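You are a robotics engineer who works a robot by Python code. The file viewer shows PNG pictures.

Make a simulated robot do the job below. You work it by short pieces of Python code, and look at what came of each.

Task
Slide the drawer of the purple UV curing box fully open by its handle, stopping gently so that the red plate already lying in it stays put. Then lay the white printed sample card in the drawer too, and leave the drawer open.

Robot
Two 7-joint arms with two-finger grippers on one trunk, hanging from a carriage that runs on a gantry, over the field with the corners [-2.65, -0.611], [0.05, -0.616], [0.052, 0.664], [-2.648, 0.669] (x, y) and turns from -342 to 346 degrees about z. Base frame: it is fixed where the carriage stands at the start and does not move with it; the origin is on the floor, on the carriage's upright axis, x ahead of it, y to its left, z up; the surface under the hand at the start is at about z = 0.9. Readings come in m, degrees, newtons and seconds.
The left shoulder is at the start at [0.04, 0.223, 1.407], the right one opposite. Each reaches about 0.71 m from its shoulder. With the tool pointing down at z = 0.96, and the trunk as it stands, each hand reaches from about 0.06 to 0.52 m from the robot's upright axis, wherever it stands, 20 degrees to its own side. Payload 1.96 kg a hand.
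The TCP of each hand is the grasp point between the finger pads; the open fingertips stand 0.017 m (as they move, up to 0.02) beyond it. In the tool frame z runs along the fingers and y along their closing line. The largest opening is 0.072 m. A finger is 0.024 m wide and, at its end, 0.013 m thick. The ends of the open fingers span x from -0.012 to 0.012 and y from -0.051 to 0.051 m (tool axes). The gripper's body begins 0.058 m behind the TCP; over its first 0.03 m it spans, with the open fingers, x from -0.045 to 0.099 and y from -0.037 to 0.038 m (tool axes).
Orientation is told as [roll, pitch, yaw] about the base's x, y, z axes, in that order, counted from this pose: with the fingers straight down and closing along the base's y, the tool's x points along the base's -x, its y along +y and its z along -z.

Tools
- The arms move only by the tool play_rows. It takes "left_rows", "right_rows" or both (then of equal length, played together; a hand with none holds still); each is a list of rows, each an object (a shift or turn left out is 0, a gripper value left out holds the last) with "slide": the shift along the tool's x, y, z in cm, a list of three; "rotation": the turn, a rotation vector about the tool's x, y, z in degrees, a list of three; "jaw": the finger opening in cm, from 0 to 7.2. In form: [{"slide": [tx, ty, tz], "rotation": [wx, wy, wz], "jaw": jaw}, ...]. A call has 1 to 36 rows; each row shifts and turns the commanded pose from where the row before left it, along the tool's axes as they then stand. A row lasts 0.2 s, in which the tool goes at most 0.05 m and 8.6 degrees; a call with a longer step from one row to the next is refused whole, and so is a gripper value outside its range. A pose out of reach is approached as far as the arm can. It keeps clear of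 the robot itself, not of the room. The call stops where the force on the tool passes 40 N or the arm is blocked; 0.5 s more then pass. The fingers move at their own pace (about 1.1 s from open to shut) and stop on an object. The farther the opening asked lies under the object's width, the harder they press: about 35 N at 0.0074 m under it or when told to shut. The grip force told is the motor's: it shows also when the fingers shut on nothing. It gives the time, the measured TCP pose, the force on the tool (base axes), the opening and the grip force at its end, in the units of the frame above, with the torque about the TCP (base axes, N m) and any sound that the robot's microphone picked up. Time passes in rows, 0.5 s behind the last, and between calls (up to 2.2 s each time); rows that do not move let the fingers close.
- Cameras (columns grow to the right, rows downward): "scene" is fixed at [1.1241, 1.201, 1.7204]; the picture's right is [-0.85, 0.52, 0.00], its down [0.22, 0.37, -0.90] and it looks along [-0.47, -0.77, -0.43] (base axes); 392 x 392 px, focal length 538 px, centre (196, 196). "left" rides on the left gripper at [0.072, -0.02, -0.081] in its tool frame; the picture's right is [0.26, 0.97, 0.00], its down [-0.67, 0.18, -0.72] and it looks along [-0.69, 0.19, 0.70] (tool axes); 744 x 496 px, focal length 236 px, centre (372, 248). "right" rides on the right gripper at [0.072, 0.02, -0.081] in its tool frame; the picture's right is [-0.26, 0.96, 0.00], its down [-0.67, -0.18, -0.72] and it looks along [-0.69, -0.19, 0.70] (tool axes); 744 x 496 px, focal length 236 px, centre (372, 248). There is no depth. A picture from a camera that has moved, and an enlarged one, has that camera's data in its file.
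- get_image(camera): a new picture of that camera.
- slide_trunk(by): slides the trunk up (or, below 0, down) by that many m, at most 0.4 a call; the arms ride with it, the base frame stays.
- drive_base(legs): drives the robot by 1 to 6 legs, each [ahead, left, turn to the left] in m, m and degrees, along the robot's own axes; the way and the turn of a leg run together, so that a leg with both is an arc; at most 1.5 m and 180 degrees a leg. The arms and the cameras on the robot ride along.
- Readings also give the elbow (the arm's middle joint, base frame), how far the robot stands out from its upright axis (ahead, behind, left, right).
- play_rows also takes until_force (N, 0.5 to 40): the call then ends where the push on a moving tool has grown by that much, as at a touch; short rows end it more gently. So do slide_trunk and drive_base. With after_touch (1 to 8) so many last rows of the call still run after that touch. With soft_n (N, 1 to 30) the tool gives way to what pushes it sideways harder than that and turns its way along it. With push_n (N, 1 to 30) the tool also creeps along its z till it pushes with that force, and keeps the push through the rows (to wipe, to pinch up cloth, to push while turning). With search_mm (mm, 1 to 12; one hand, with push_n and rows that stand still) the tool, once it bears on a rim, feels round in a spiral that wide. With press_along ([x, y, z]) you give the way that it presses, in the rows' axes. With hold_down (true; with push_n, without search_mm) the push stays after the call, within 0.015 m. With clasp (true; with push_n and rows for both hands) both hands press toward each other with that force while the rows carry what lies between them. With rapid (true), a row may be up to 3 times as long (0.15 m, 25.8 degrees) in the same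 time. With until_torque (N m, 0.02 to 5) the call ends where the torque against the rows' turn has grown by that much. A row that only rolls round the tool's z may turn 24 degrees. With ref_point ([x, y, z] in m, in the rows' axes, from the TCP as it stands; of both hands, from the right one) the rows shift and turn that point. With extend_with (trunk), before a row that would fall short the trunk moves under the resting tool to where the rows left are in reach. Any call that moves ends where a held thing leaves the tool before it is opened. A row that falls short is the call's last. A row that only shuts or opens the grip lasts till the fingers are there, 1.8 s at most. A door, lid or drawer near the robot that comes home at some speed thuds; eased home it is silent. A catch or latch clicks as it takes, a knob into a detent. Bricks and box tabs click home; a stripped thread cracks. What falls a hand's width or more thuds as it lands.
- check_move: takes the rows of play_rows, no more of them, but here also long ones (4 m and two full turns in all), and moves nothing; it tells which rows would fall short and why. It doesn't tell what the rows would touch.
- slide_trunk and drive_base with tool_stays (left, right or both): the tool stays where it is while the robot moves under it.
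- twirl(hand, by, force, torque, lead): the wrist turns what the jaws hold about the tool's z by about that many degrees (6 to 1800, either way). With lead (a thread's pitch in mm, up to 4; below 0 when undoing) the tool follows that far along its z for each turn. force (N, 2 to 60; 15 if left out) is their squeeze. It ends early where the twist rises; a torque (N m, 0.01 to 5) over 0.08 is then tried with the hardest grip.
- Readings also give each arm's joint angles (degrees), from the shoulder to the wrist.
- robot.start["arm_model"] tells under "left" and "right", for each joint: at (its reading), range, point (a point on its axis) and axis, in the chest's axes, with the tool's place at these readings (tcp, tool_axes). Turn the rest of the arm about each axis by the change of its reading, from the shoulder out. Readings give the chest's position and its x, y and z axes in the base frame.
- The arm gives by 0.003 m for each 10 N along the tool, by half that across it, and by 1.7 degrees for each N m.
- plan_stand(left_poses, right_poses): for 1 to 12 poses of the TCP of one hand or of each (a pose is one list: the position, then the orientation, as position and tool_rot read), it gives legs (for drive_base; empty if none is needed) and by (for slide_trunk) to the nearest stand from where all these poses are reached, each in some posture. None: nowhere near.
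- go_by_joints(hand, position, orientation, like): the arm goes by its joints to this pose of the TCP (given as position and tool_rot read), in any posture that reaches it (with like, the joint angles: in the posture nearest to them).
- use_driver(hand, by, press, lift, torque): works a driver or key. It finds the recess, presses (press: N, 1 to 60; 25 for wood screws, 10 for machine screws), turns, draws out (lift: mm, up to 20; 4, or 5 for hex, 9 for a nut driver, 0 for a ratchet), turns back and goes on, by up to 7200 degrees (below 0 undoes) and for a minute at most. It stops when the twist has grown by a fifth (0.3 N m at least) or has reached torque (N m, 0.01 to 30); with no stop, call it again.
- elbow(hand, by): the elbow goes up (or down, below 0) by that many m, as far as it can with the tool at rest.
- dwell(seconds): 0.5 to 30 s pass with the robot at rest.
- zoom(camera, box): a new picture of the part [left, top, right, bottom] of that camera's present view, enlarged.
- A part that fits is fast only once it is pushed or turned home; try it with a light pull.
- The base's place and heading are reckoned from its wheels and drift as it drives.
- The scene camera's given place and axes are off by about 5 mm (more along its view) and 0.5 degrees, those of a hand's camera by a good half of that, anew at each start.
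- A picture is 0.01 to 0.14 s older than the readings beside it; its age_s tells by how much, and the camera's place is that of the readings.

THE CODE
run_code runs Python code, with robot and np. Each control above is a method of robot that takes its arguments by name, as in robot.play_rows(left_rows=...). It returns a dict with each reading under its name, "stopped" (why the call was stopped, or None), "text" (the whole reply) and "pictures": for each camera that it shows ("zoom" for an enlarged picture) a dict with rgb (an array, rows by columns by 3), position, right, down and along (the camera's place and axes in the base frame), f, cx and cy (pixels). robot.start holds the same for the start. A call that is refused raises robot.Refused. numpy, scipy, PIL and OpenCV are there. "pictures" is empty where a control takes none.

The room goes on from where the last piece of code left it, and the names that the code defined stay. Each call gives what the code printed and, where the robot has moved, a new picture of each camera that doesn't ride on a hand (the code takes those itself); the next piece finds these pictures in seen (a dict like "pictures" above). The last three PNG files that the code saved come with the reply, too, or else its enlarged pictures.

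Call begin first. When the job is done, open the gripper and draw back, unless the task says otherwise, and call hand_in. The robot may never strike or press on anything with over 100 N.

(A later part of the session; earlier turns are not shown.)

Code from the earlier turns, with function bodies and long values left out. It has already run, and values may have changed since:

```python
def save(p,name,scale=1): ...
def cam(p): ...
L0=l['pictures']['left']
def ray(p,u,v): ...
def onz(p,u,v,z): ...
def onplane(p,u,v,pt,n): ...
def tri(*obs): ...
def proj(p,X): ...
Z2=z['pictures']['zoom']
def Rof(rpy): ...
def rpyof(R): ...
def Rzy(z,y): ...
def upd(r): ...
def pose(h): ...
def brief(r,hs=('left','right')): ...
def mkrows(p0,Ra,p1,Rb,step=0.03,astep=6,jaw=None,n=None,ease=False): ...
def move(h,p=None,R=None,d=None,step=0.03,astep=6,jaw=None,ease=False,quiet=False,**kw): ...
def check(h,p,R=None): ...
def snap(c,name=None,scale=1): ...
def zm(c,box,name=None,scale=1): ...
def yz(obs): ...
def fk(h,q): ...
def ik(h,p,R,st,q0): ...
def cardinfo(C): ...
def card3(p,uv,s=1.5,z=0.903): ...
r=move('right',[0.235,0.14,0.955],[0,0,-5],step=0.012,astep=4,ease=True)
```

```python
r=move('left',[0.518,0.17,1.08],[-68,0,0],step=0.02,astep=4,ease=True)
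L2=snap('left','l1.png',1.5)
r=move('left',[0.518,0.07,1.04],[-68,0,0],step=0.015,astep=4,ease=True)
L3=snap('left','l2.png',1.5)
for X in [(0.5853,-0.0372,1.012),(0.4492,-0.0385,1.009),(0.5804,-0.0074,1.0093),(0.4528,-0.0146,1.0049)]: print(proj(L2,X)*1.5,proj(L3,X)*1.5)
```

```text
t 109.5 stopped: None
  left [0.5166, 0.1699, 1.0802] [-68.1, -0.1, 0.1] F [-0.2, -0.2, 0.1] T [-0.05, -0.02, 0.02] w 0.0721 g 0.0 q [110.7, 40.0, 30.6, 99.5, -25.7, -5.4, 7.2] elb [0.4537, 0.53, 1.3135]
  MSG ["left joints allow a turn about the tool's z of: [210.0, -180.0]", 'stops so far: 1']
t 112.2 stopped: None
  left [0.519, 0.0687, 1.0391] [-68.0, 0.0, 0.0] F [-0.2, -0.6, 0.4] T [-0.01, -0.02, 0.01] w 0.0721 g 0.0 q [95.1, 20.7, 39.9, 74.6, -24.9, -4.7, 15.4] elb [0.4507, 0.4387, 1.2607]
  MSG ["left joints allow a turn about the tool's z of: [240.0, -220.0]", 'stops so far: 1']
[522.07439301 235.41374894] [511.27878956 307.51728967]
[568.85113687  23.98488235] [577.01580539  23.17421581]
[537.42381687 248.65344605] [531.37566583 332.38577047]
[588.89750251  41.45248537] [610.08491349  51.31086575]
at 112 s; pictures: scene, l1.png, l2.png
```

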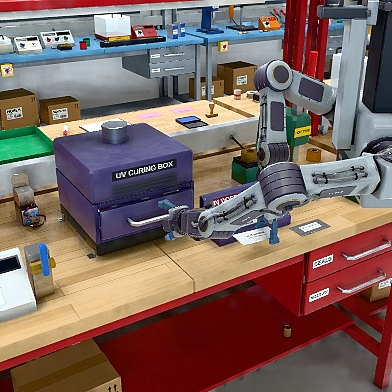

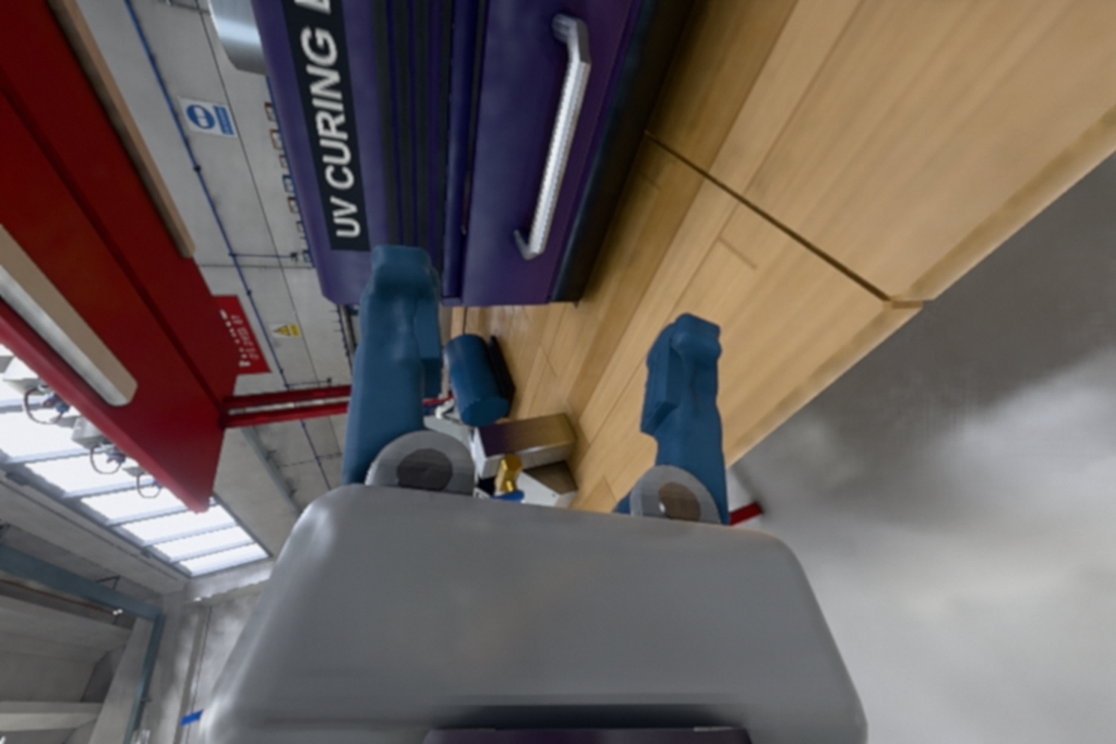

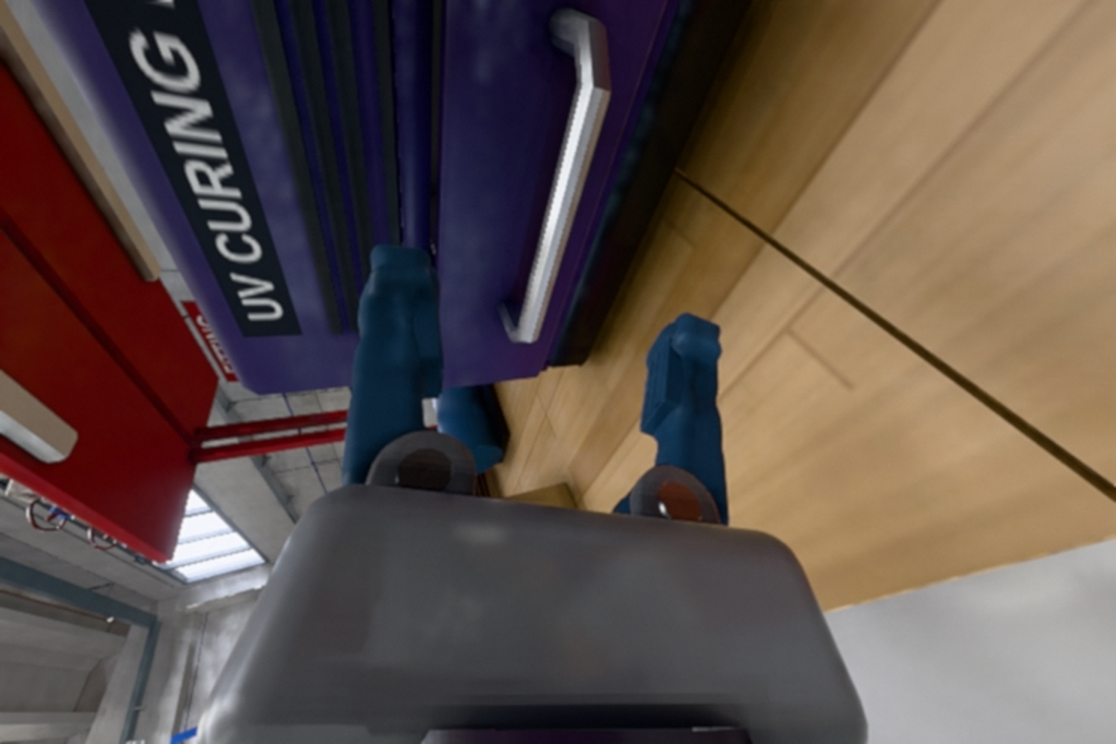

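```python
obs=[(L3,590/1.5,95/1.5),(L3,532/1.5,320/1.5),(L2,577/1.5,72/1.5),(L2,539/1.5,240/1.5),(Z2,350/2,417/2),(Z2,570/2,357/2),(L0,137,98),(L0,163,166)]
print(yz(obs),yz(obs[:4]+obs[6:]),yz(obs[0::2]),yz(obs[1::2]))
print(tri((L3,563/1.5,28/1.5),(L2,562/1.5,26/1.5),(L0,95,73),(Z2,560/2,317/2)))
print(tri((L3,505/1.5,310/1.5),(L2,518/1.5,235/1.5),(L0,143,175),(Z2,282/2,390/2)))
# drawer front corners
print(tri((Z2,105/2,340/2),(L0,137,227)),tri((Z2,113/2,522/2),(L3,541/1.5,376/1.5),(L2,549/1.5,303/1.5),(L0,171,200)))
print([onplane(Z2,u/2,v/2,[0,-0.04,0],[0,1,0]).round(4) for u,v in [(108,342),(113,522),(707,192),(710,368)]])
```

```text
[-0.     1.014] [-0.     1.015] [0.    1.015] [-1.000e-03  1.013e+00]
(array([ 0.4513, -0.0406,  1.0119]), [0.0015, 0.0003, 0.0015, 0.0008])
(array([ 0.5876, -0.0391,  1.0135]), [0.0019, 0.0017, 0.0025, 0.0015])
(array([ 0.6633, -0.049 ,  1.0534]), [0.001, 0.001]) (array([ 0.667 , -0.0459,  0.966 ]), [0.0016, 0.0018, 0.0048, 0.0018])
[array([ 0.665 , -0.04  ,  1.0559]), array([ 0.6695, -0.04  ,  0.9714]), array([ 0.3749, -0.04  ,  1.0548]), array([ 0.3735, -0.04  ,  0.9645])]
at 112 s; pictures: none, as the robot has not moved
```

```python
Rh=Rof([-68,0,0]); Hc=np.array([0.519,0.0,1.0135])
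r=move('left',Hc-Rh[:,2]*0.035,Rh,step=0.008,jaw=4.0,ease=True)
r=move('left',Hc+Rh[:,2]*0.002,Rh,step=0.004,until_force=4)
L4=snap('left','l1.png',1.5)
Z8=zm('scene',[115,180,195,260],'z2.png',2)
```

```text
t 114.2 stopped: None
  left [0.5191, 0.033, 1.0274] [-68.0, 0.0, -0.3] F [0.4, 0.5, 0.3] T [-0.02, 0.01, 0.01] w 0.04 g 0.1 q [89.7, 13.4, 42.6, 62.5, -23.4, -7.2, 18.3] elb [0.4349, 0.406, 1.2397]
  MSG ["left joints allow a turn about the tool's z of: [250.0, -230.0]", 'stops so far: 1']
t 116.8 stopped: None
  left [0.5182, -0.0004, 1.0117] [-68.0, 0.1, 0.1] F [-0.2, 0.2, 0.3] T [0.04, 0.01, -0.01] w 0.04 g 0.1 q [82.4, 4.9, 45.3, 46.0, -21.7, -12.0, 20.6] elb [0.415, 0.3738, 1.2085]
  MSG ["left joints allow a turn about the tool's z of: [270.0, -240.0]", 'stops so far: 1']
at 117 s; pictures: scene, l1.png, z2.png
```

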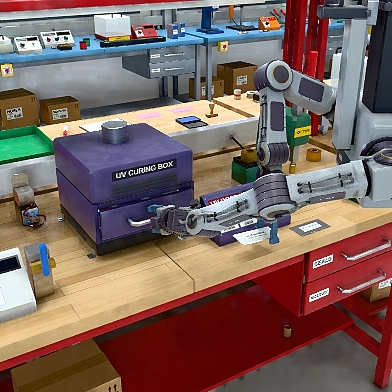

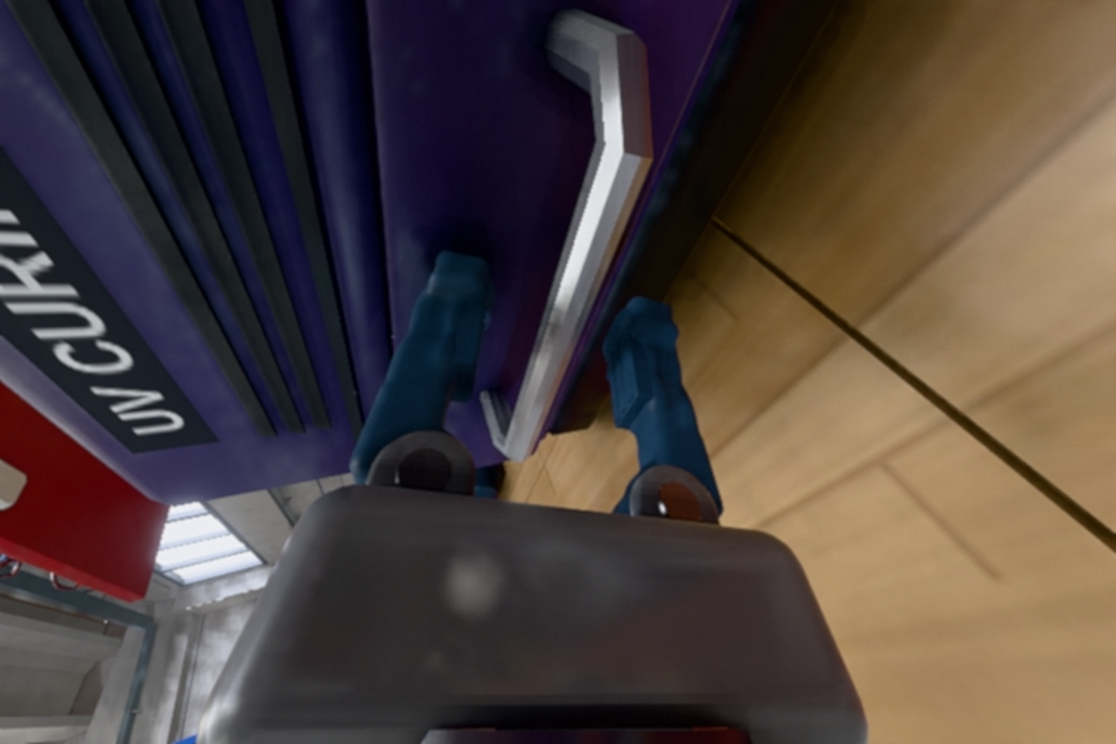

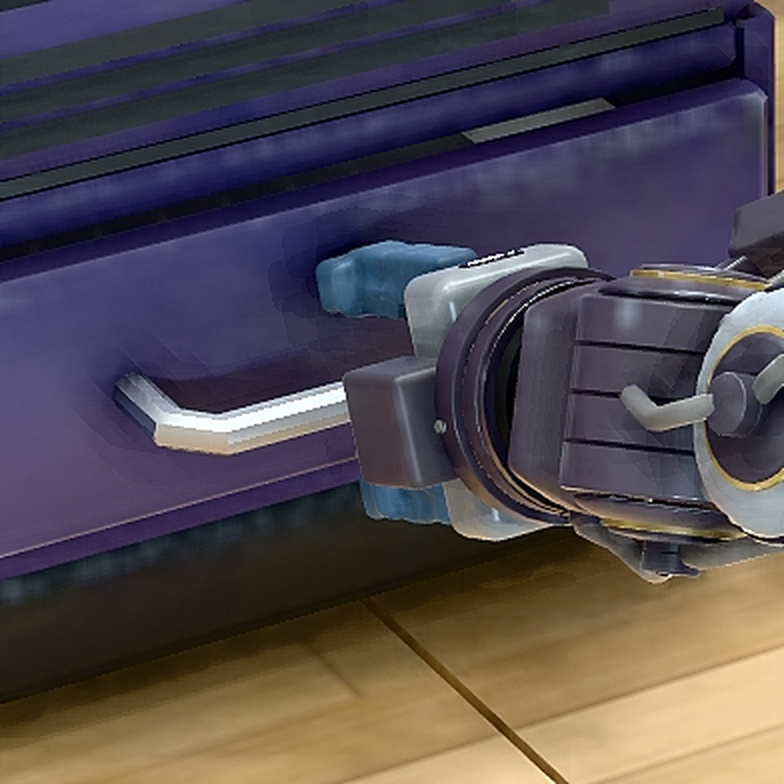

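```python
r=upd(robot.play_rows(left_rows=[{'jaw':2.0}]*2+[{'jaw':0.0}]*3)); brief(r,('left',))
P_closed=pose('left')[0].copy()
def pull(dist,step,uf=15,dirv=(0,1,0),**kw):
    p,R=pose('left');n=int(round(dist/step))
    v=R.T@np.array(dirv,float)*dist/n*100
    r=upd(robot.play_rows(left_rows=[{'slide':v.round(4).tolist()}]*n,until_force=uf,**kw)); brief(r,('left',)); print('   out',(pose('left')[0]-P_closed).round(4)); return r
for i in range(3):
    r=pull(0.007,0.001)
    if r['stopped']: break
L4=snap('left','l1.png',1.5)
Z8=zm('scene',[85,170,215,270],'z2.png',2)
```

```text
t 119.0 stopped: None
  left [0.5182, -0.0002, 1.0112] [-68.0, 0.1, 0.2] F [0.0, -1.1, 0.1] T [0.0, -0.01, -0.02] w 0.0038 g 32.9 q [82.4, 4.9, 45.3, 46.0, -21.7, -11.9, 20.6] elb [0.415, 0.3738, 1.2085]
  MSG ["left joints allow a turn about the tool's z of: [270.0, -240.0]", 'stops so far: 1']
t 120.7 stopped: None
  left [0.518, 0.0019, 1.0112] [-68.1, 0.0, 0.2] F [0.8, -7.7, 0.7] T [0.06, -0.04, 0.05] w 0.0038 g 32.9 q [82.9, 5.7, 45.0, 47.6, -21.9, -11.3, 20.3] elb [0.4156, 0.374, 1.212]
  MSG ["left joints allow a turn about the tool's z of: [270.0, -240.0]", 'stops so far: 1']
   out [-0.0002  0.0021  0.    ]
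t 122.5 stopped: None
  left [0.5177, 0.0115, 1.0115] [-68.0, -0.1, 0.4] F [1.0, -2.2, 0.7] T [0.01, -0.09, 0.15] w 0.0038 g 32.5 q [84.3, 7.8, 44.2, 51.8, -22.6, -9.4, 19.6] elb [0.4197, 0.3836, 1.2148]
  MSG ["left joints allow a turn about the tool's z of: [260.0, -240.0]", 'stops so far: 1']
   out [-0.0005  0.0117  0.0003]
t 124.3 stopped: None
  left [0.5187, 0.0179, 1.0113] [-68.0, -0.1, 0.4] F [-0.5, -2.6, 0.0] T [0.0, -0.09, 0.06] w 0.0038 g 32.6 q [85.1, 9.3, 43.6, 54.4, -23.2, -8.5, 19.0] elb [0.4288, 0.3916, 1.2181]
  MSG ["left joints allow a turn about the tool's z of: [260.0, -230.0]", 'stops so far: 1']
   out [0.0005 0.0181 0.0001]
at 124 s; pictures: scene, l1.png, z2.png
```

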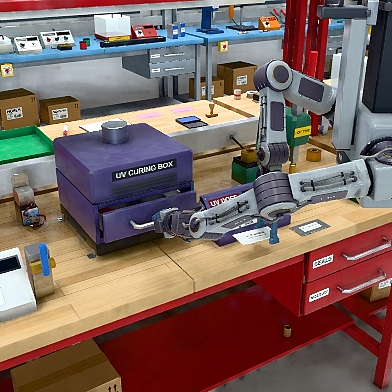

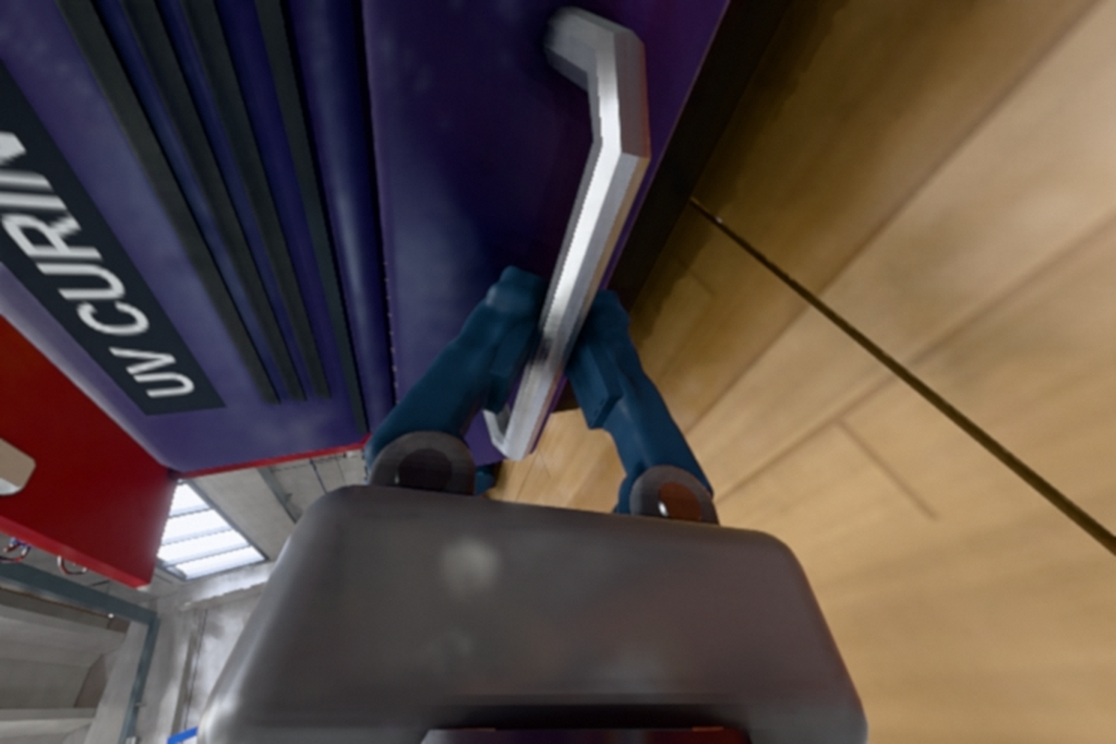

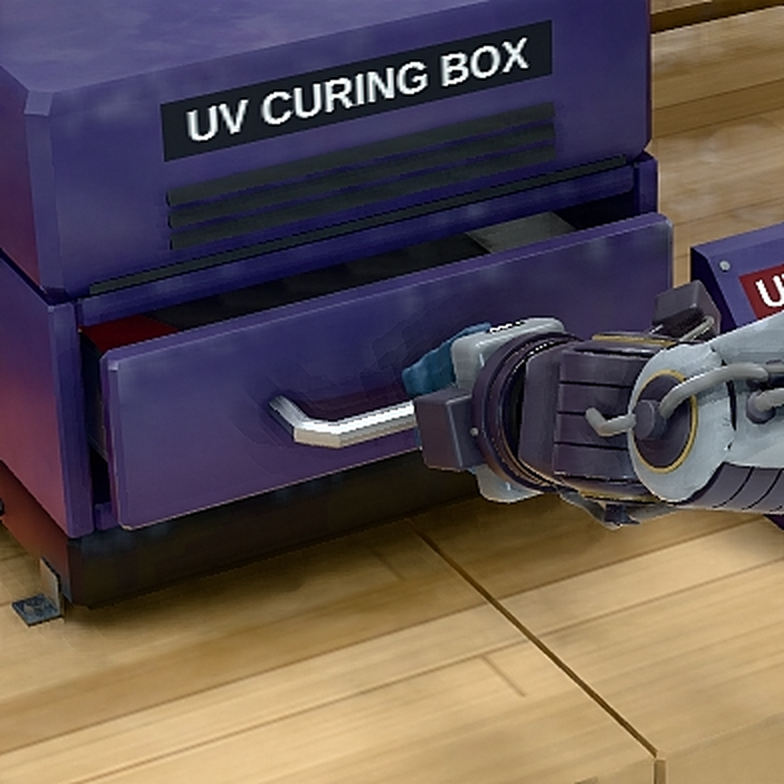

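```python
r=pull(0.06,0.003,uf=6)
Za=zm('scene',[85,170,235,290],'z1.png',2)
if not r['stopped']:
    r=pull(0.06,0.003,uf=6)
Zb=zm('scene',[85,170,235,290],'z2.png',2); Pb=pose('left')[0].copy()
```

```text
t 128.8 stopped: None
  left [0.5183, 0.0784, 1.0108] [-67.9, -0.1, 0.4] F [1.7, -2.3, -0.4] T [-0.05, -0.1, 0.12] w 0.0032 g 33.1 q [90.9, 20.6, 38.7, 72.6, -27.8, -3.9, 13.7] elb [0.4498, 0.4384, 1.2462]
  MSG ["left joints allow a turn about the tool's z of: [240.0, -230.0]", 'stops so far: 1']
   out [ 0.0001  0.0786 -0.0004]
t 133.3 stopped: None
  left [0.5188, 0.1392, 1.0104] [-67.9, -0.1, 0.3] F [2.3, -2.5, -0.1] T [-0.01, -0.12, 0.07] w 0.0032 g 33.0 q [95.2, 30.4, 33.1, 84.8, -32.2, -3.6, 7.9] elb [0.4587, 0.4827, 1.2611]
  MSG ["left joints allow a turn about the tool's z of: [220.0, -220.0]", 'stops so far: 1']
   out [ 0.0006  0.1394 -0.0008]
at 133 s; pictures: scene, z1.png, z2.png
```

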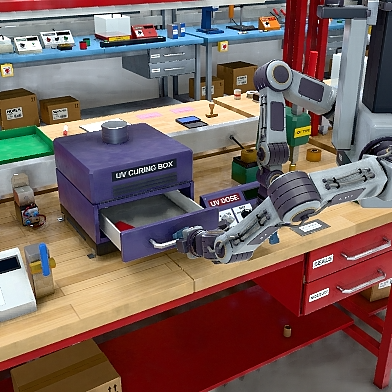

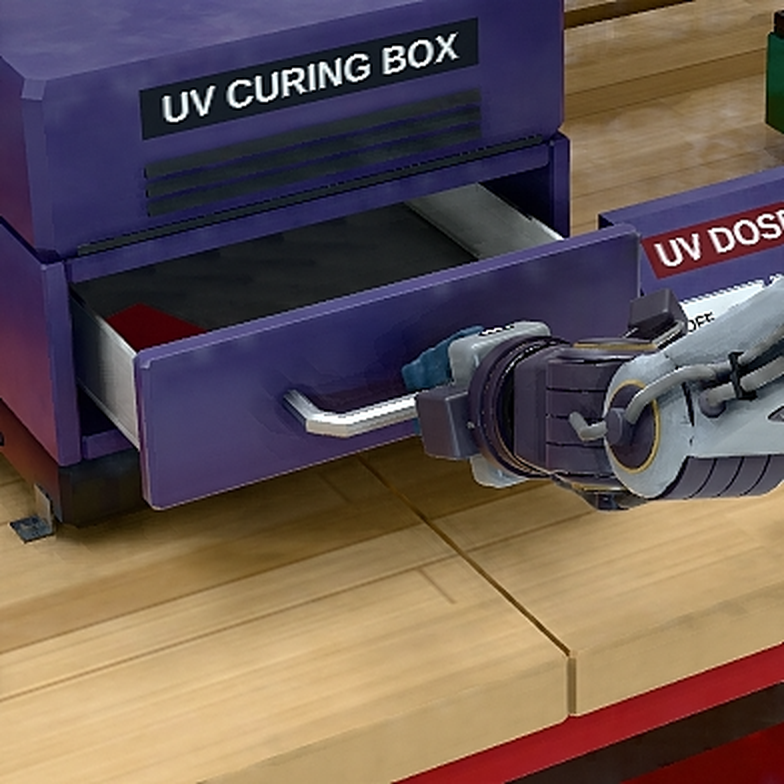

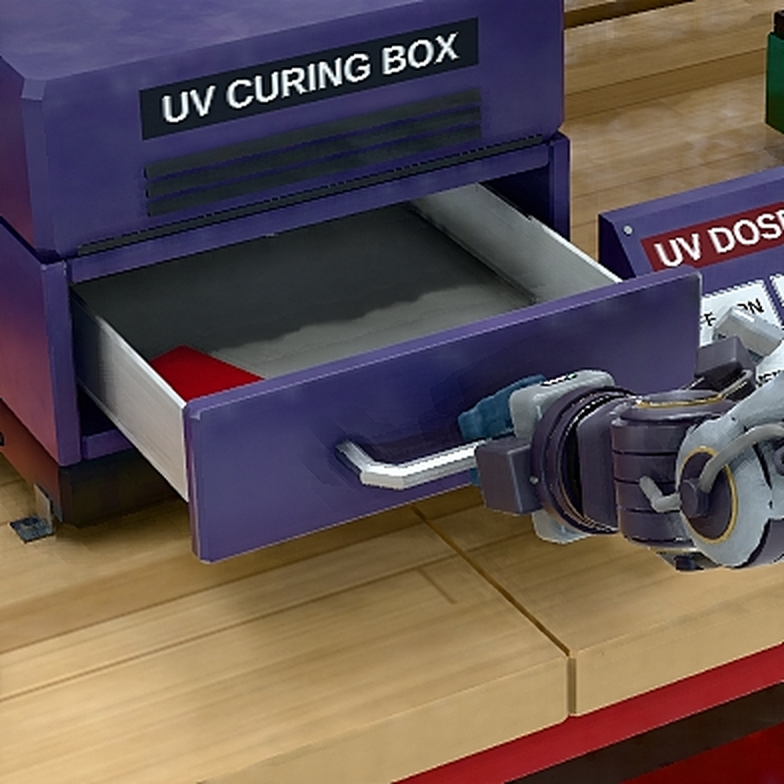

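```python
for i in range(4):
    r=pull(0.04,0.002,uf=5,dirv=(0.01,1,0))
    if r['stopped']: break
Zc=zm('scene',[85,170,235,290],'z2.png',2); Pc=pose('left')[0].copy()
```

```text
t 137.7 stopped: None
  left [0.5191, 0.1791, 1.0116] [-68.0, -0.2, 0.3] F [3.1, -3.1, 0.3] T [-0.03, -0.05, -0.02] w 0.0032 g 33.1 q [98.0, 37.0, 28.9, 91.1, -34.7, -5.2, 3.7] elb [0.4604, 0.5138, 1.2648]
  MSG ["left joints allow a turn about the tool's z of: [210.0, -190.0]", 'stops so far: 1']
   out [0.0009 0.1793 0.0004]
t 142.1 stopped: None
  left [0.5192, 0.22, 1.0113] [-68.0, -0.2, 0.3] F [3.0, -3.4, -2.0] T [-0.02, -0.02, -0.05] w 0.0032 g 33.0 q [100.9, 43.3, 24.3, 96.0, -36.7, -8.0, -0.2] elb [0.4573, 0.5443, 1.274]
  MSG ["left joints allow a turn about the tool's z of: [190.0, -190.0]", 'stops so far: 1']
   out [1.000e-03 2.202e-01 1.000e-04]
t 144.3 stopped: stopped in row 8 (left hand): the force on the tool changed by as much as was asked; the commanded pose now lies on the row's line, as far along as the tool got
  left [0.5185, 0.2307, 1.0108] [-68.0, 0.0, 0.4] F [3.3, -1.4, -0.2] T [0.02, -0.06, 0.03] w 0.0032 g 32.5 q [101.6, 44.9, 23.0, 97.0, -37.2, -8.9, -1.2] elb [0.4567, 0.5542, 1.274]
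  MSG ["left joints allow a turn about the tool's z of: [190.0, -190.0]", 'stops so far: 1', "stopped in row 8 (left hand): the force on the tool changed by as much as was asked; the commanded pose now lies on the row's line, as far along as the tool got"]
   out [ 0.0003  0.2309 -0.0004]
at 144 s; pictures: scene, z2.png
```

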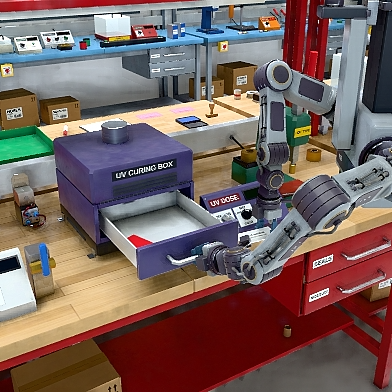

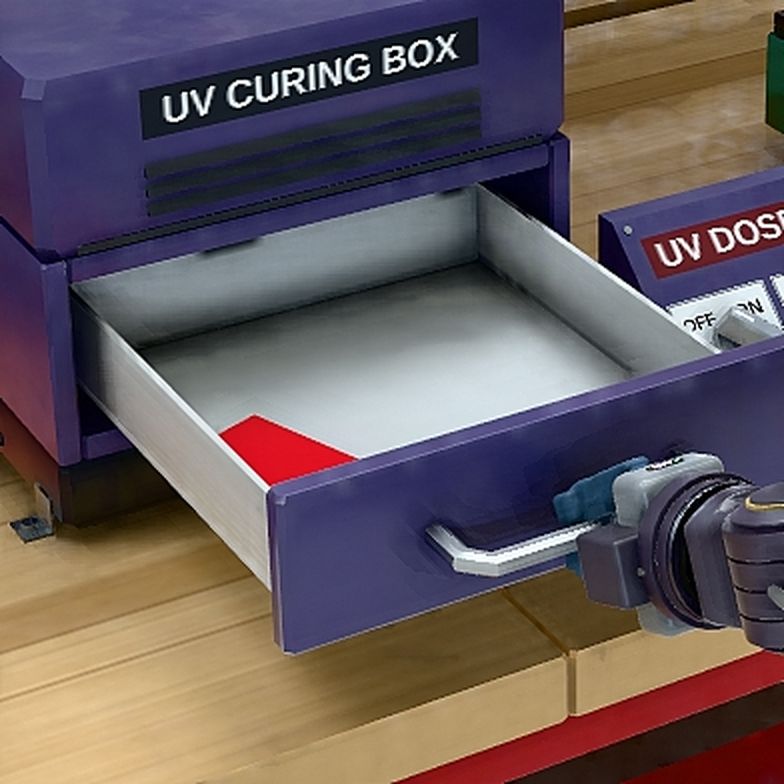

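```python
for i in range(3):
    p,R=pose('left'); v=R.T@np.array([0,1,0])*0.05
    r=upd(robot.play_rows(left_rows=[{'slide':v.round(4).tolist()}]*4+[{}]*2)); brief(r,('left',)); print('   out',(pose('left')[0]-P_closed).round(4))
    if r['left_contact_force'][1]<-11: break
for Zx,uv,out in [(Za,(136,304),0.0786),(Zb,(184,346),0.1394),(Zc,(254,414),0.2309)]:
    print((onz(Zx,uv[0]/2,uv[1]/2,0.98)-[0,out,0]).round(4))
```

```text
t 145.5 stopped: None
  left [0.5185, 0.2307, 1.0108] [-68.0, 0.0, 0.4] F [4.0, -6.1, -3.8] T [0.03, -0.05, -0.01] w 0.0032 g 32.7 q [101.7, 45.0, 22.8, 97.1, -37.1, -8.9, -1.3] elb [0.4571, 0.5545, 1.2754]
  MSG ["left joints allow a turn about the tool's z of: [190.0, -190.0]", 'stops so far: 1']
   out [ 0.0003  0.2309 -0.0004]
t 146.8 stopped: None
  left [0.5185, 0.2307, 1.0108] [-68.0, 0.0, 0.4] F [4.7, -11.1, -5.0] T [0.03, -0.04, -0.03] w 0.0032 g 33.0 q [101.8, 45.1, 22.8, 97.1, -37.2, -9.0, -1.4] elb [0.4571, 0.5545, 1.2754]
  MSG ["left joints allow a turn about the tool's z of: [190.0, -190.0]", 'stops so far: 1']
   out [ 0.0003  0.2309 -0.0004]
[ 0.5903 -0.2404  0.98  ]
[ 0.588  -0.2396  0.98  ]
[ 0.588  -0.2406  0.98  ]
at 147 s; pictures: scene
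```

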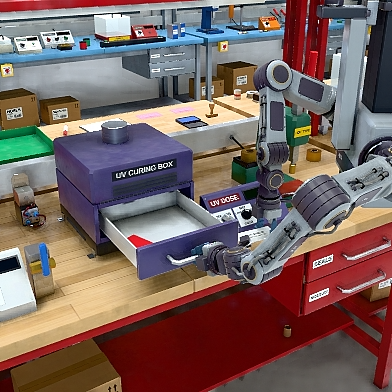

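```python
p,R=pose('left'); v=R.T@np.array([0,-1,0])*0.06
r=upd(robot.play_rows(left_rows=[{'slide':v.round(4).tolist()}]*4+[{}]*2)); brief(r,('left',))
r=upd(robot.play_rows(left_rows=[{'jaw':1.0}]*2+[{'jaw':2.0}]*2+[{'jaw':3.8}]*3)); brief(r,('left',))
r=upd(robot.play_rows(left_rows=[{'slide':[0,0,-0.5]}]*10)); brief(r,('left',))
r=move('left',[0.50,0.36,1.17],[-50,0,0],step=0.02,astep=4,ease=True)
L5=snap('left','l1.png',1.5)
Zd=zm('scene',[85,170,235,290],'z2.png',2)
```

```text
t 148.1 stopped: None
  left [0.5185, 0.2307, 1.0108] [-68.0, 0.1, 0.4] F [3.4, -5.8, -3.8] T [0.03, -0.08, 0.0] w 0.0032 g 32.9 q [101.7, 45.0, 22.9, 97.1, -37.2, -8.9, -1.3] elb [0.4571, 0.5545, 1.2754]
  MSG ["left joints allow a turn about the tool's z of: [190.0, -190.0]", 'stops so far: 1']
t 151.3 stopped: None
  left [0.5185, 0.2305, 1.0106] [-68.0, 0.1, 0.3] F [-0.5, -0.5, -0.1] T [0.04, -0.01, -0.01] w 0.0382 g 0.1 q [101.5, 44.9, 23.0, 96.8, -37.3, -8.9, -1.2] elb [0.4529, 0.5547, 1.2751]
  MSG ["left joints allow a turn about the tool's z of: [190.0, -190.0]", 'stops so far: 1']
t 153.8 stopped: None
  left [0.5182, 0.2798, 1.0328] [-68.0, 0.0, 0.3] F [0.3, -0.4, -0.9] T [0.02, 0.01, -0.01] w 0.0382 g 0.1 q [112.1, 53.9, 14.5, 104.4, -35.8, -14.1, -5.2] elb [0.4411, 0.5981, 1.2978]
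  MSG ["left joints allow a turn about the tool's z of: [180.0, -190.0]", 'stops so far: 1']
t 156.7 stopped: None
  left [0.5013, 0.3598, 1.1682] [-50.1, 0.1, -0.3] F [-0.1, 0.7, -1.4] T [0.0, -0.02, 0.01] w 0.0382 g 0.0 q [169.9, 37.0, -23.8, 122.5, -25.4, -29.2, 11.6] elb [0.3405, 0.6135, 1.457]
  MSG ["left joints allow a turn about the tool's z of: [190.0, -160.0]", 'stops so far: 1']
at 157 s; pictures: scene, l1.png, z2.png
```

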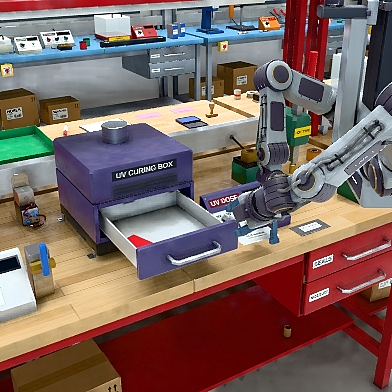

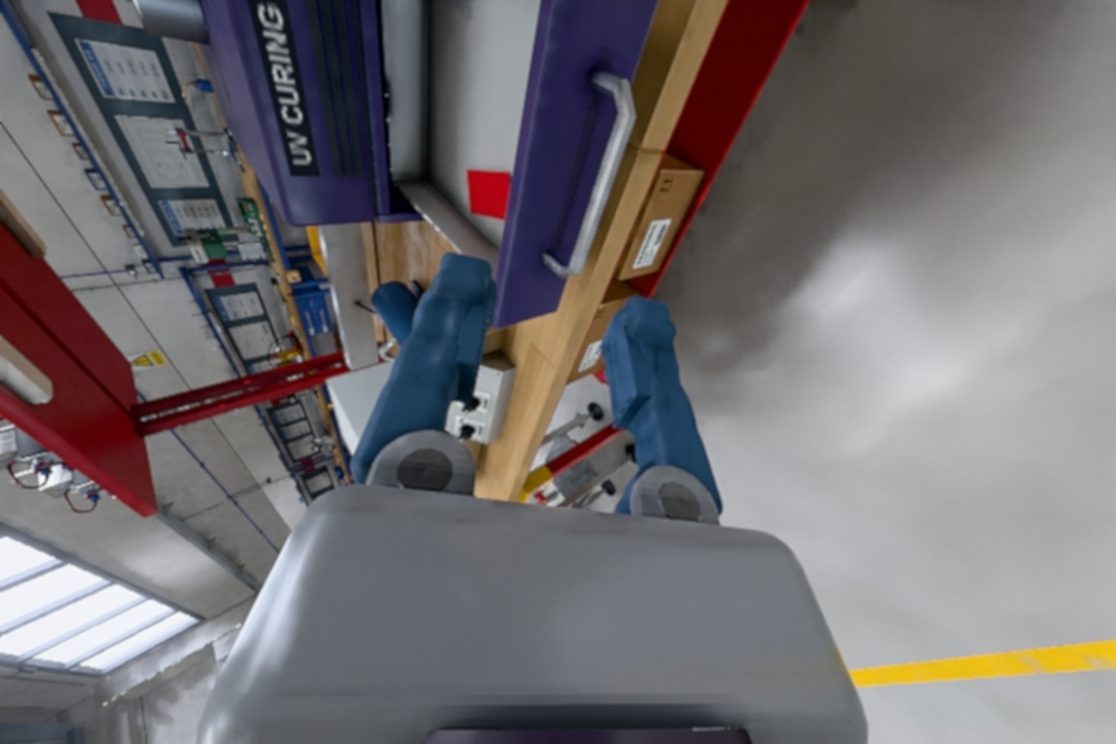

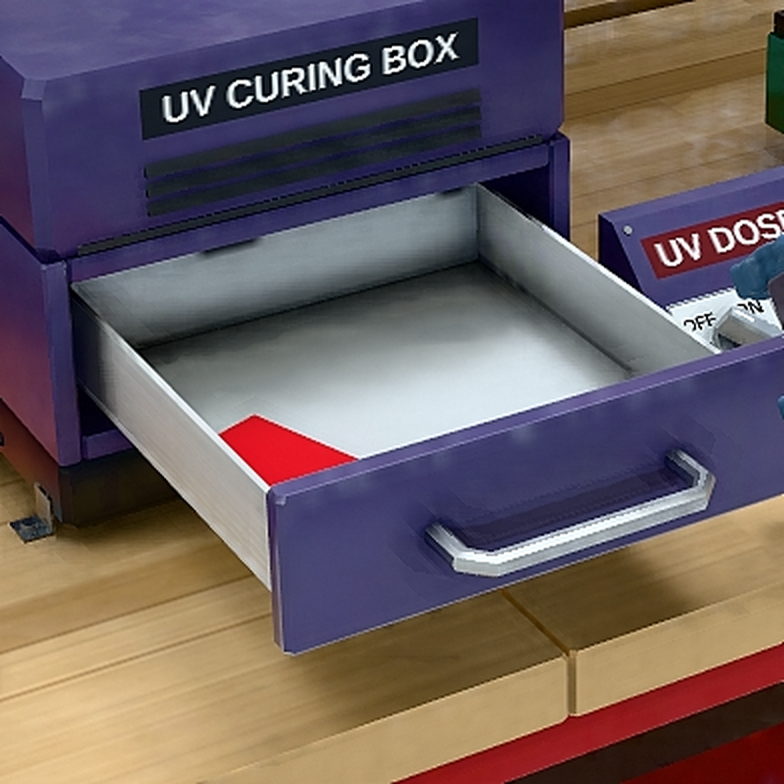

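```python
check('left',[0.45,0.17,1.19],[-35,0,0])
r=move('left',[0.45,0.17,1.19],[-35,0,0],step=0.02,astep=4,ease=True)
L6=snap('left','l1.png',1.5)
print(tri((Zd,127,207),(L5,468/1.5,170/1.5)))
```

```text
check left 5 every row is in reach
t 160.2 stopped: None
  left [0.4486, 0.1684, 1.1908] [-35.0, 0.0, -0.1] F [-0.6, -0.5, -0.1] T [-0.01, -0.01, -0.04] w 0.0382 g 0.0 q [155.6, 3.4, 10.7, 108.6, -20.5, -23.0, 52.0] elb [0.3138, 0.4462, 1.4848]
  MSG ["left joints allow a turn about the tool's z of: [150.0, -140.0]", 'stops so far: 1']
(array([ 0.5889, -0.0069,  0.9803]), [0.0012, 0.0012])
at 160 s; pictures: scene, l1.png
```

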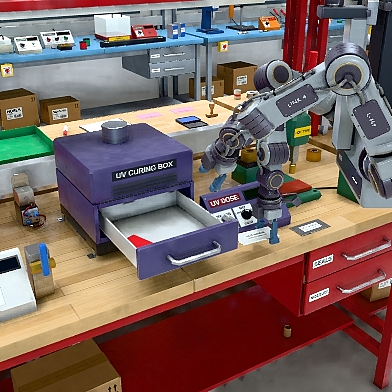

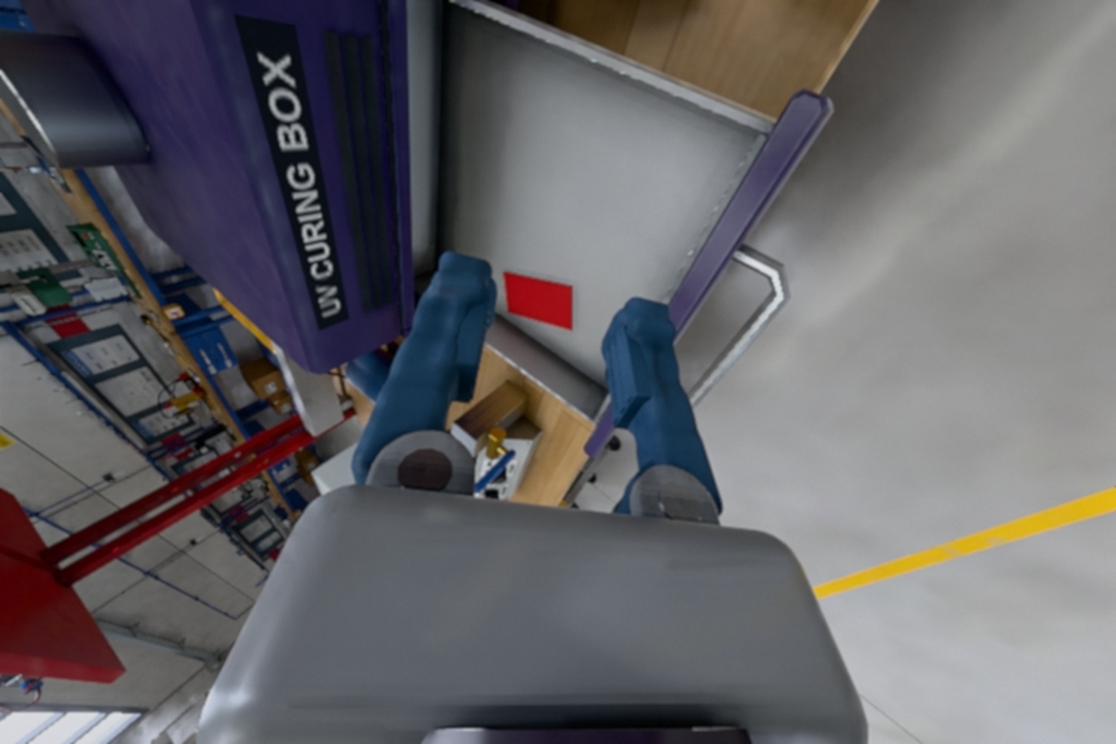

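```python
print('plate',tri((Zd,127,207),(L5,468/1.5,170/1.5),(L6,504/1.5,271/1.5)))
PL=np.array([onz(L6,u/1.5,v/1.5,0.98) for u,v in [(504,271),(573,286),(573,330),(508,311)]]);print(PL.round(4))
print('front panel top',[onz(L6,u/1.5,v/1.5,1.055).round(4) for u,v in [(797,93),(830,103),(590,450)]])
print('near wall top',yz([(Zd,200/2,250/2),(L6,412/1.5,100/1.5)]))
for zz in (1.03,1.04): print(zz,'near wall',[onz(L6,u/1.5,v/1.5,zz).round(4) for u,v in [(470,3),(770,128)]],[onz(Zd,u/2,v/2,zz).round(4) for u,v in [(482,184),(718,351),(80,288),(272,487)]])
print('floor corner',onz(Zd,479/2,260/2,0.977))
for st in [(0.045,0.345,1.26,-10),(0.045,0.33,1.26,0),(0.045,0.30,1.26,0)]:
    print(st)
    for p,y in [((0.47,0.10,0.995),-90),((0.47,0.10,1.11),-90),((0.44,0.08,0.995),0),((0.235,0.14,1.12),-5),((0.3,0.14,1.12),-50)]:
        print('  R',p,y,*ik('right',p,Rof([0,0,y]),st,r['right_joint angles']))
```

```text
plate (array([ 0.5892, -0.0073,  0.9806]), [0.0008, 0.0016, 0.001])
[[ 0.5906 -0.0088  0.98  ]
 [ 0.5602  0.076   0.98  ]
 [ 0.6063  0.0928  0.98  ]
 [ 0.6364  0.0071  0.98  ]]
front panel top [array([0.3757, 0.1761, 1.055 ]), array([0.375 , 0.1897, 1.055 ]), array([0.6584, 0.1812, 1.055 ])]
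near wall top [-0.058  1.058]
1.03 near wall [array([ 0.3904, -0.0362,  1.03  ]), array([0.3907, 0.1708, 1.03  ])] [array([ 0.3919, -0.1066,  1.03  ]), array([0.3899, 0.1375, 1.03  ]), array([ 0.6447, -0.1032,  1.03  ]), array([0.6473, 0.1405, 1.03  ])]
1.04 near wall [array([ 0.3899, -0.0264,  1.04  ]), array([0.3902, 0.172 , 1.04  ])] [array([ 0.4025, -0.0877,  1.04  ]), array([0.4005, 0.1529, 1.04  ]), array([ 0.6516, -0.0843,  1.04  ]), array([0.6542, 0.1558, 1.04  ])]
floor corner [ 0.39078981 -0.1138398   0.977     ]
(0.045, 0.345, 1.26, -10)
  R (0.47, 0.1, 0.995) -90 [113.  11.  36.  79.  44. -31.  60.] 0.0 34.0 [0.28 0.04 1.34]
  R (0.47, 0.1, 1.11) -90 [130.  10.  34.  82.  47. -45.  60.] 0.0 33.0 [0.25 0.05 1.41]
  R (0.44, 0.08, 0.995) 0 [117.  17.  34.  90.  42. -26. -29.] 0.0 40.0 [0.27 0.02 1.35]
  R (0.235, 0.14, 1.12) -5 [119.  42.  91. 144.  84. -30.   9.] 1.922 0.0 [ 0.2  -0.06  1.36]
  R (0.3, 0.14, 1.12) -50 [142.  32.  56. 133.  58. -29.  46.] 0.0 11.0 [ 0.18 -0.03  1.43]
(0.045, 0.33, 1.26, 0)
  R (0.47, 0.1, 0.995) -90 [119.  23.  30.  94.  41. -24.  67.] 0.0 43.0 [0.31 0.02 1.36]
  R (0.47, 0.1, 1.11) -90 [137.  22.  30.  96.  48. -39.  66.] 0.0 33.0 [0.27 0.02 1.43]
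  R (0.44, 0.08, 0.995) 0 [123.  28.  28. 103.  42. -19. -23.] 0.0 41.0 [ 0.3  -0.01  1.37]
  R (0.235, 0.14, 1.12) -5 [122.  45.  88. 144.  84. -35.  15.] 5.094 0.0 [ 0.26 -0.06  1.37]
  R (0.3, 0.14, 1.12) -50 [146.  42.  55. 143.  62. -29.  56.] 0.0 1.0 [ 0.22 -0.05  1.42]
(0.045, 0.3, 1.26, 0)
  R (0.47, 0.1, 0.995) -90 [118.  19.  34.  93.  43. -24.  71.] 0.0 41.0 [0.32 0.01 1.36]
  R (0.47, 0.1, 1.11) -90 [136.  19.  34.  96.  49. -39.  70.] 0.0 34.0 [0.28 0.01 1.42]
  R (0.44, 0.08, 0.995) 0 [122.  25.  32. 103.  42. -19. -18.] 0.0 41.0 [ 0.3  -0.02  1.37]
  R (0.235, 0.14, 1.12) -5 [117.  36.  95. 144.  84. -34.  25.] 4.317 0.0 [ 0.29 -0.05  1.37]
  R (0.3, 0.14, 1.12) -50 [143.  36.  60. 141.  60. -29.  62.] 0.0 3.0 [ 0.23 -0.05  1.43]
at 160 s; pictures: none, as the robot has not moved
```

```python
r=move('left',[0.50,0.40,1.15],[-40,0,-10],step=0.025,astep=4,ease=True)
check('right',[0.25,0.15,1.11],[0,0,-20])
r=move('right',[0.25,0.15,1.11],[0,0,-20],step=0.015,astep=4,ease=True)
r=move('right',[0.33,0.13,1.11],[0,0,-50],step=0.015,astep=4,ease=True)
r=upd(robot.drive_base(legs=[[0,0,22]],tool_stays='right')); brief(r); print(r['robot x, y, heading'],r['chest position'])
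R12=snap('right','r1.png',1.5)
```

```text
t 163.8 stopped: None
  left [0.4995, 0.3998, 1.1512] [-39.5, 0.0, -9.8] F [-0.9, 0.5, 0.3] T [-0.03, 0.02, -0.01] w 0.0382 g 0.2 q [162.6, 25.4, -33.0, 117.3, -36.7, -39.4, 6.9] elb [0.3404, 0.5663, 1.4729]
  MSG ["left joints allow a turn about the tool's z of: [190.0, -170.0]", 'stops so far: 1']
check right 4 every row is in reach
t 167.6 stopped: None
  right [0.2496, 0.15, 1.1108] [-0.1, 0.1, -19.8] F [-0.2, -0.3, -0.4] T [0.03, 0.02, 0.0] w 0.0609 g 26.5 q [147.9, 3.7, 51.3, 124.9, 31.9, -31.9, 14.4] elb [0.0885, 0.0563, 1.4738]
  MSG ["right joints allow a turn about the tool's z of: [160.0, -190.0]", 'stops so far: 1']
t 170.3 stopped: None
  right [0.3298, 0.1305, 1.1095] [0.0, 0.1, -50.1] F [-1.0, 0.0, -0.6] T [0.0, 0.0, 0.01] w 0.0609 g 26.3 q [138.5, -3.0, 47.7, 101.7, 36.9, -39.6, 32.3] elb [0.1312, 0.0651, 1.4462]
  MSG ["right joints allow a turn about the tool's z of: [150.0, -140.0]", 'stops so far: 1']
t 174.0 stopped: None
  left [0.446, 0.5666, 1.1511] [-39.5, 0.0, 12.1] F [0.3, 0.2, 0.2] T [0.01, 0.0, -0.02] w 0.0382 g 0.1 q [162.6, 25.3, -33.1, 117.3, -36.8, -39.5, 7.0] elb [0.2398, 0.6603, 1.4731]
  right [0.3291, 0.1283, 1.1099] [0.3, -0.2, -50.5] F [0.2, 0.8, 0.1] T [0.01, 0.0, 0.04] w 0.0609 g 26.8 q [147.1, 21.7, 39.3, 125.7, 42.4, -29.9, 42.3] elb [0.175, 0.0095, 1.4577]
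  MSG ['stops so far: 1']
[0.0468, 0.3456, -10.6] [0.0434, 0.3448, 1.2609]
at 174 s; pictures: scene, r1.png
```

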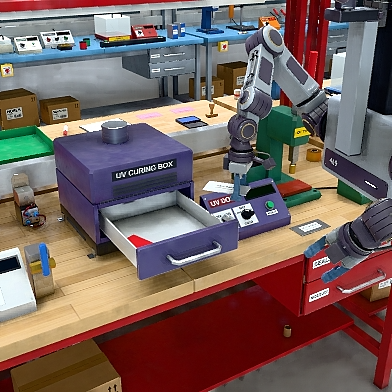

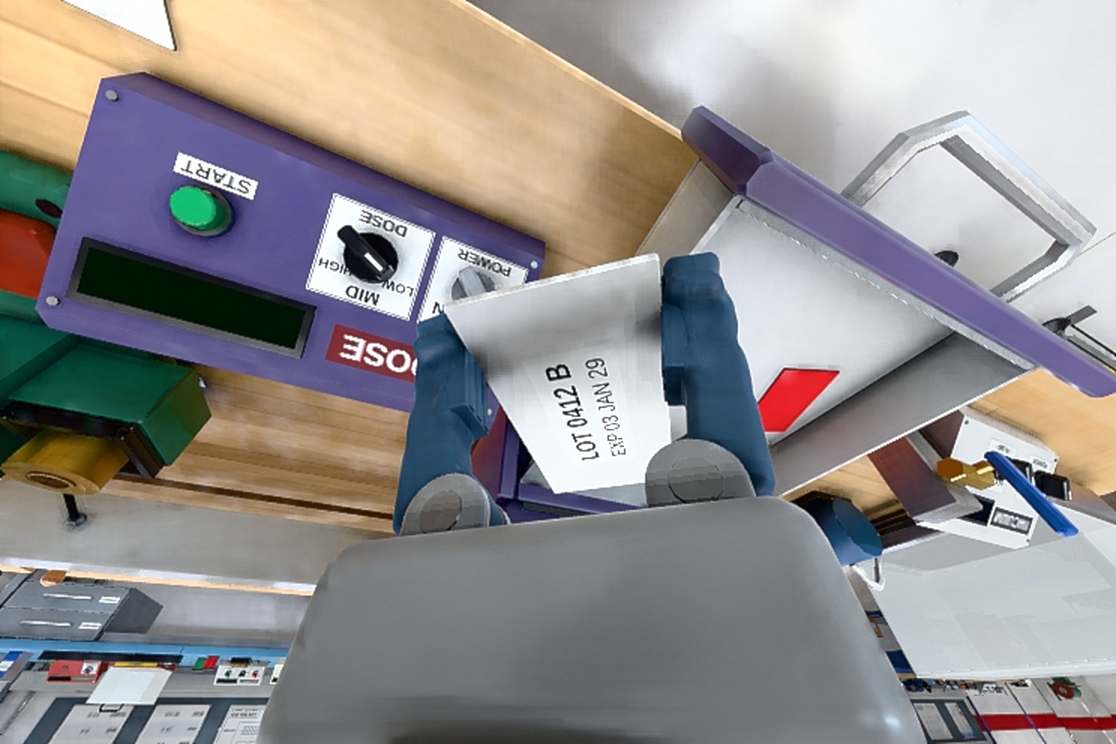

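```python
t=np.radians(8); Rp=Rzy([0,np.sin(t),-np.cos(t)],[1,0,0]); print(rpyof(Rp))
check('right',[0.472,0.085,1.11],Rp)
r=move('right',[0.472,0.088,1.11],Rp,step=0.015,astep=4,ease=True)
check('right',[0.472,0.08,0.99],Rp)
r=move('right',[0.472,0.08,1.025],Rp,step=0.006,until_force=4)
R13=snap('right','r1.png',1.5)
Ze=zm('scene',[85,140,245,290],'z2.png',2)
```

```text
[  0.   8. -90.]
check right 6 every row is in reach
t 177.6 stopped: None
  right [0.4718, 0.0881, 1.1094] [-0.2, 7.9, -89.9] F [0.7, 0.5, -0.4] T [0.04, -0.01, 0.0] w 0.0609 g 26.3 q [127.7, 14.2, 34.9, 78.9, 43.7, -48.5, 56.6] elb [0.2458, 0.0292, 1.4011]
  MSG ["right joints allow a turn about the tool's z of: [140.0, -300.0]", 'stops so far: 1']
check right 3 every row is in reach
t 181.7 stopped: None
  right [0.472, 0.0814, 1.0254] [-0.1, 7.9, -89.8] F [-0.5, 0.1, -0.1] T [0.04, 0.0, 0.0] w 0.0609 g 26.0 q [116.4, 15.2, 33.8, 77.7, 38.2, -39.0, 56.8] elb [0.2636, 0.0211, 1.3532]
  MSG ["right joints allow a turn about the tool's z of: [140.0, -300.0]", 'stops so far: 1']
at 182 s; pictures: scene, r1.png, z2.png
```

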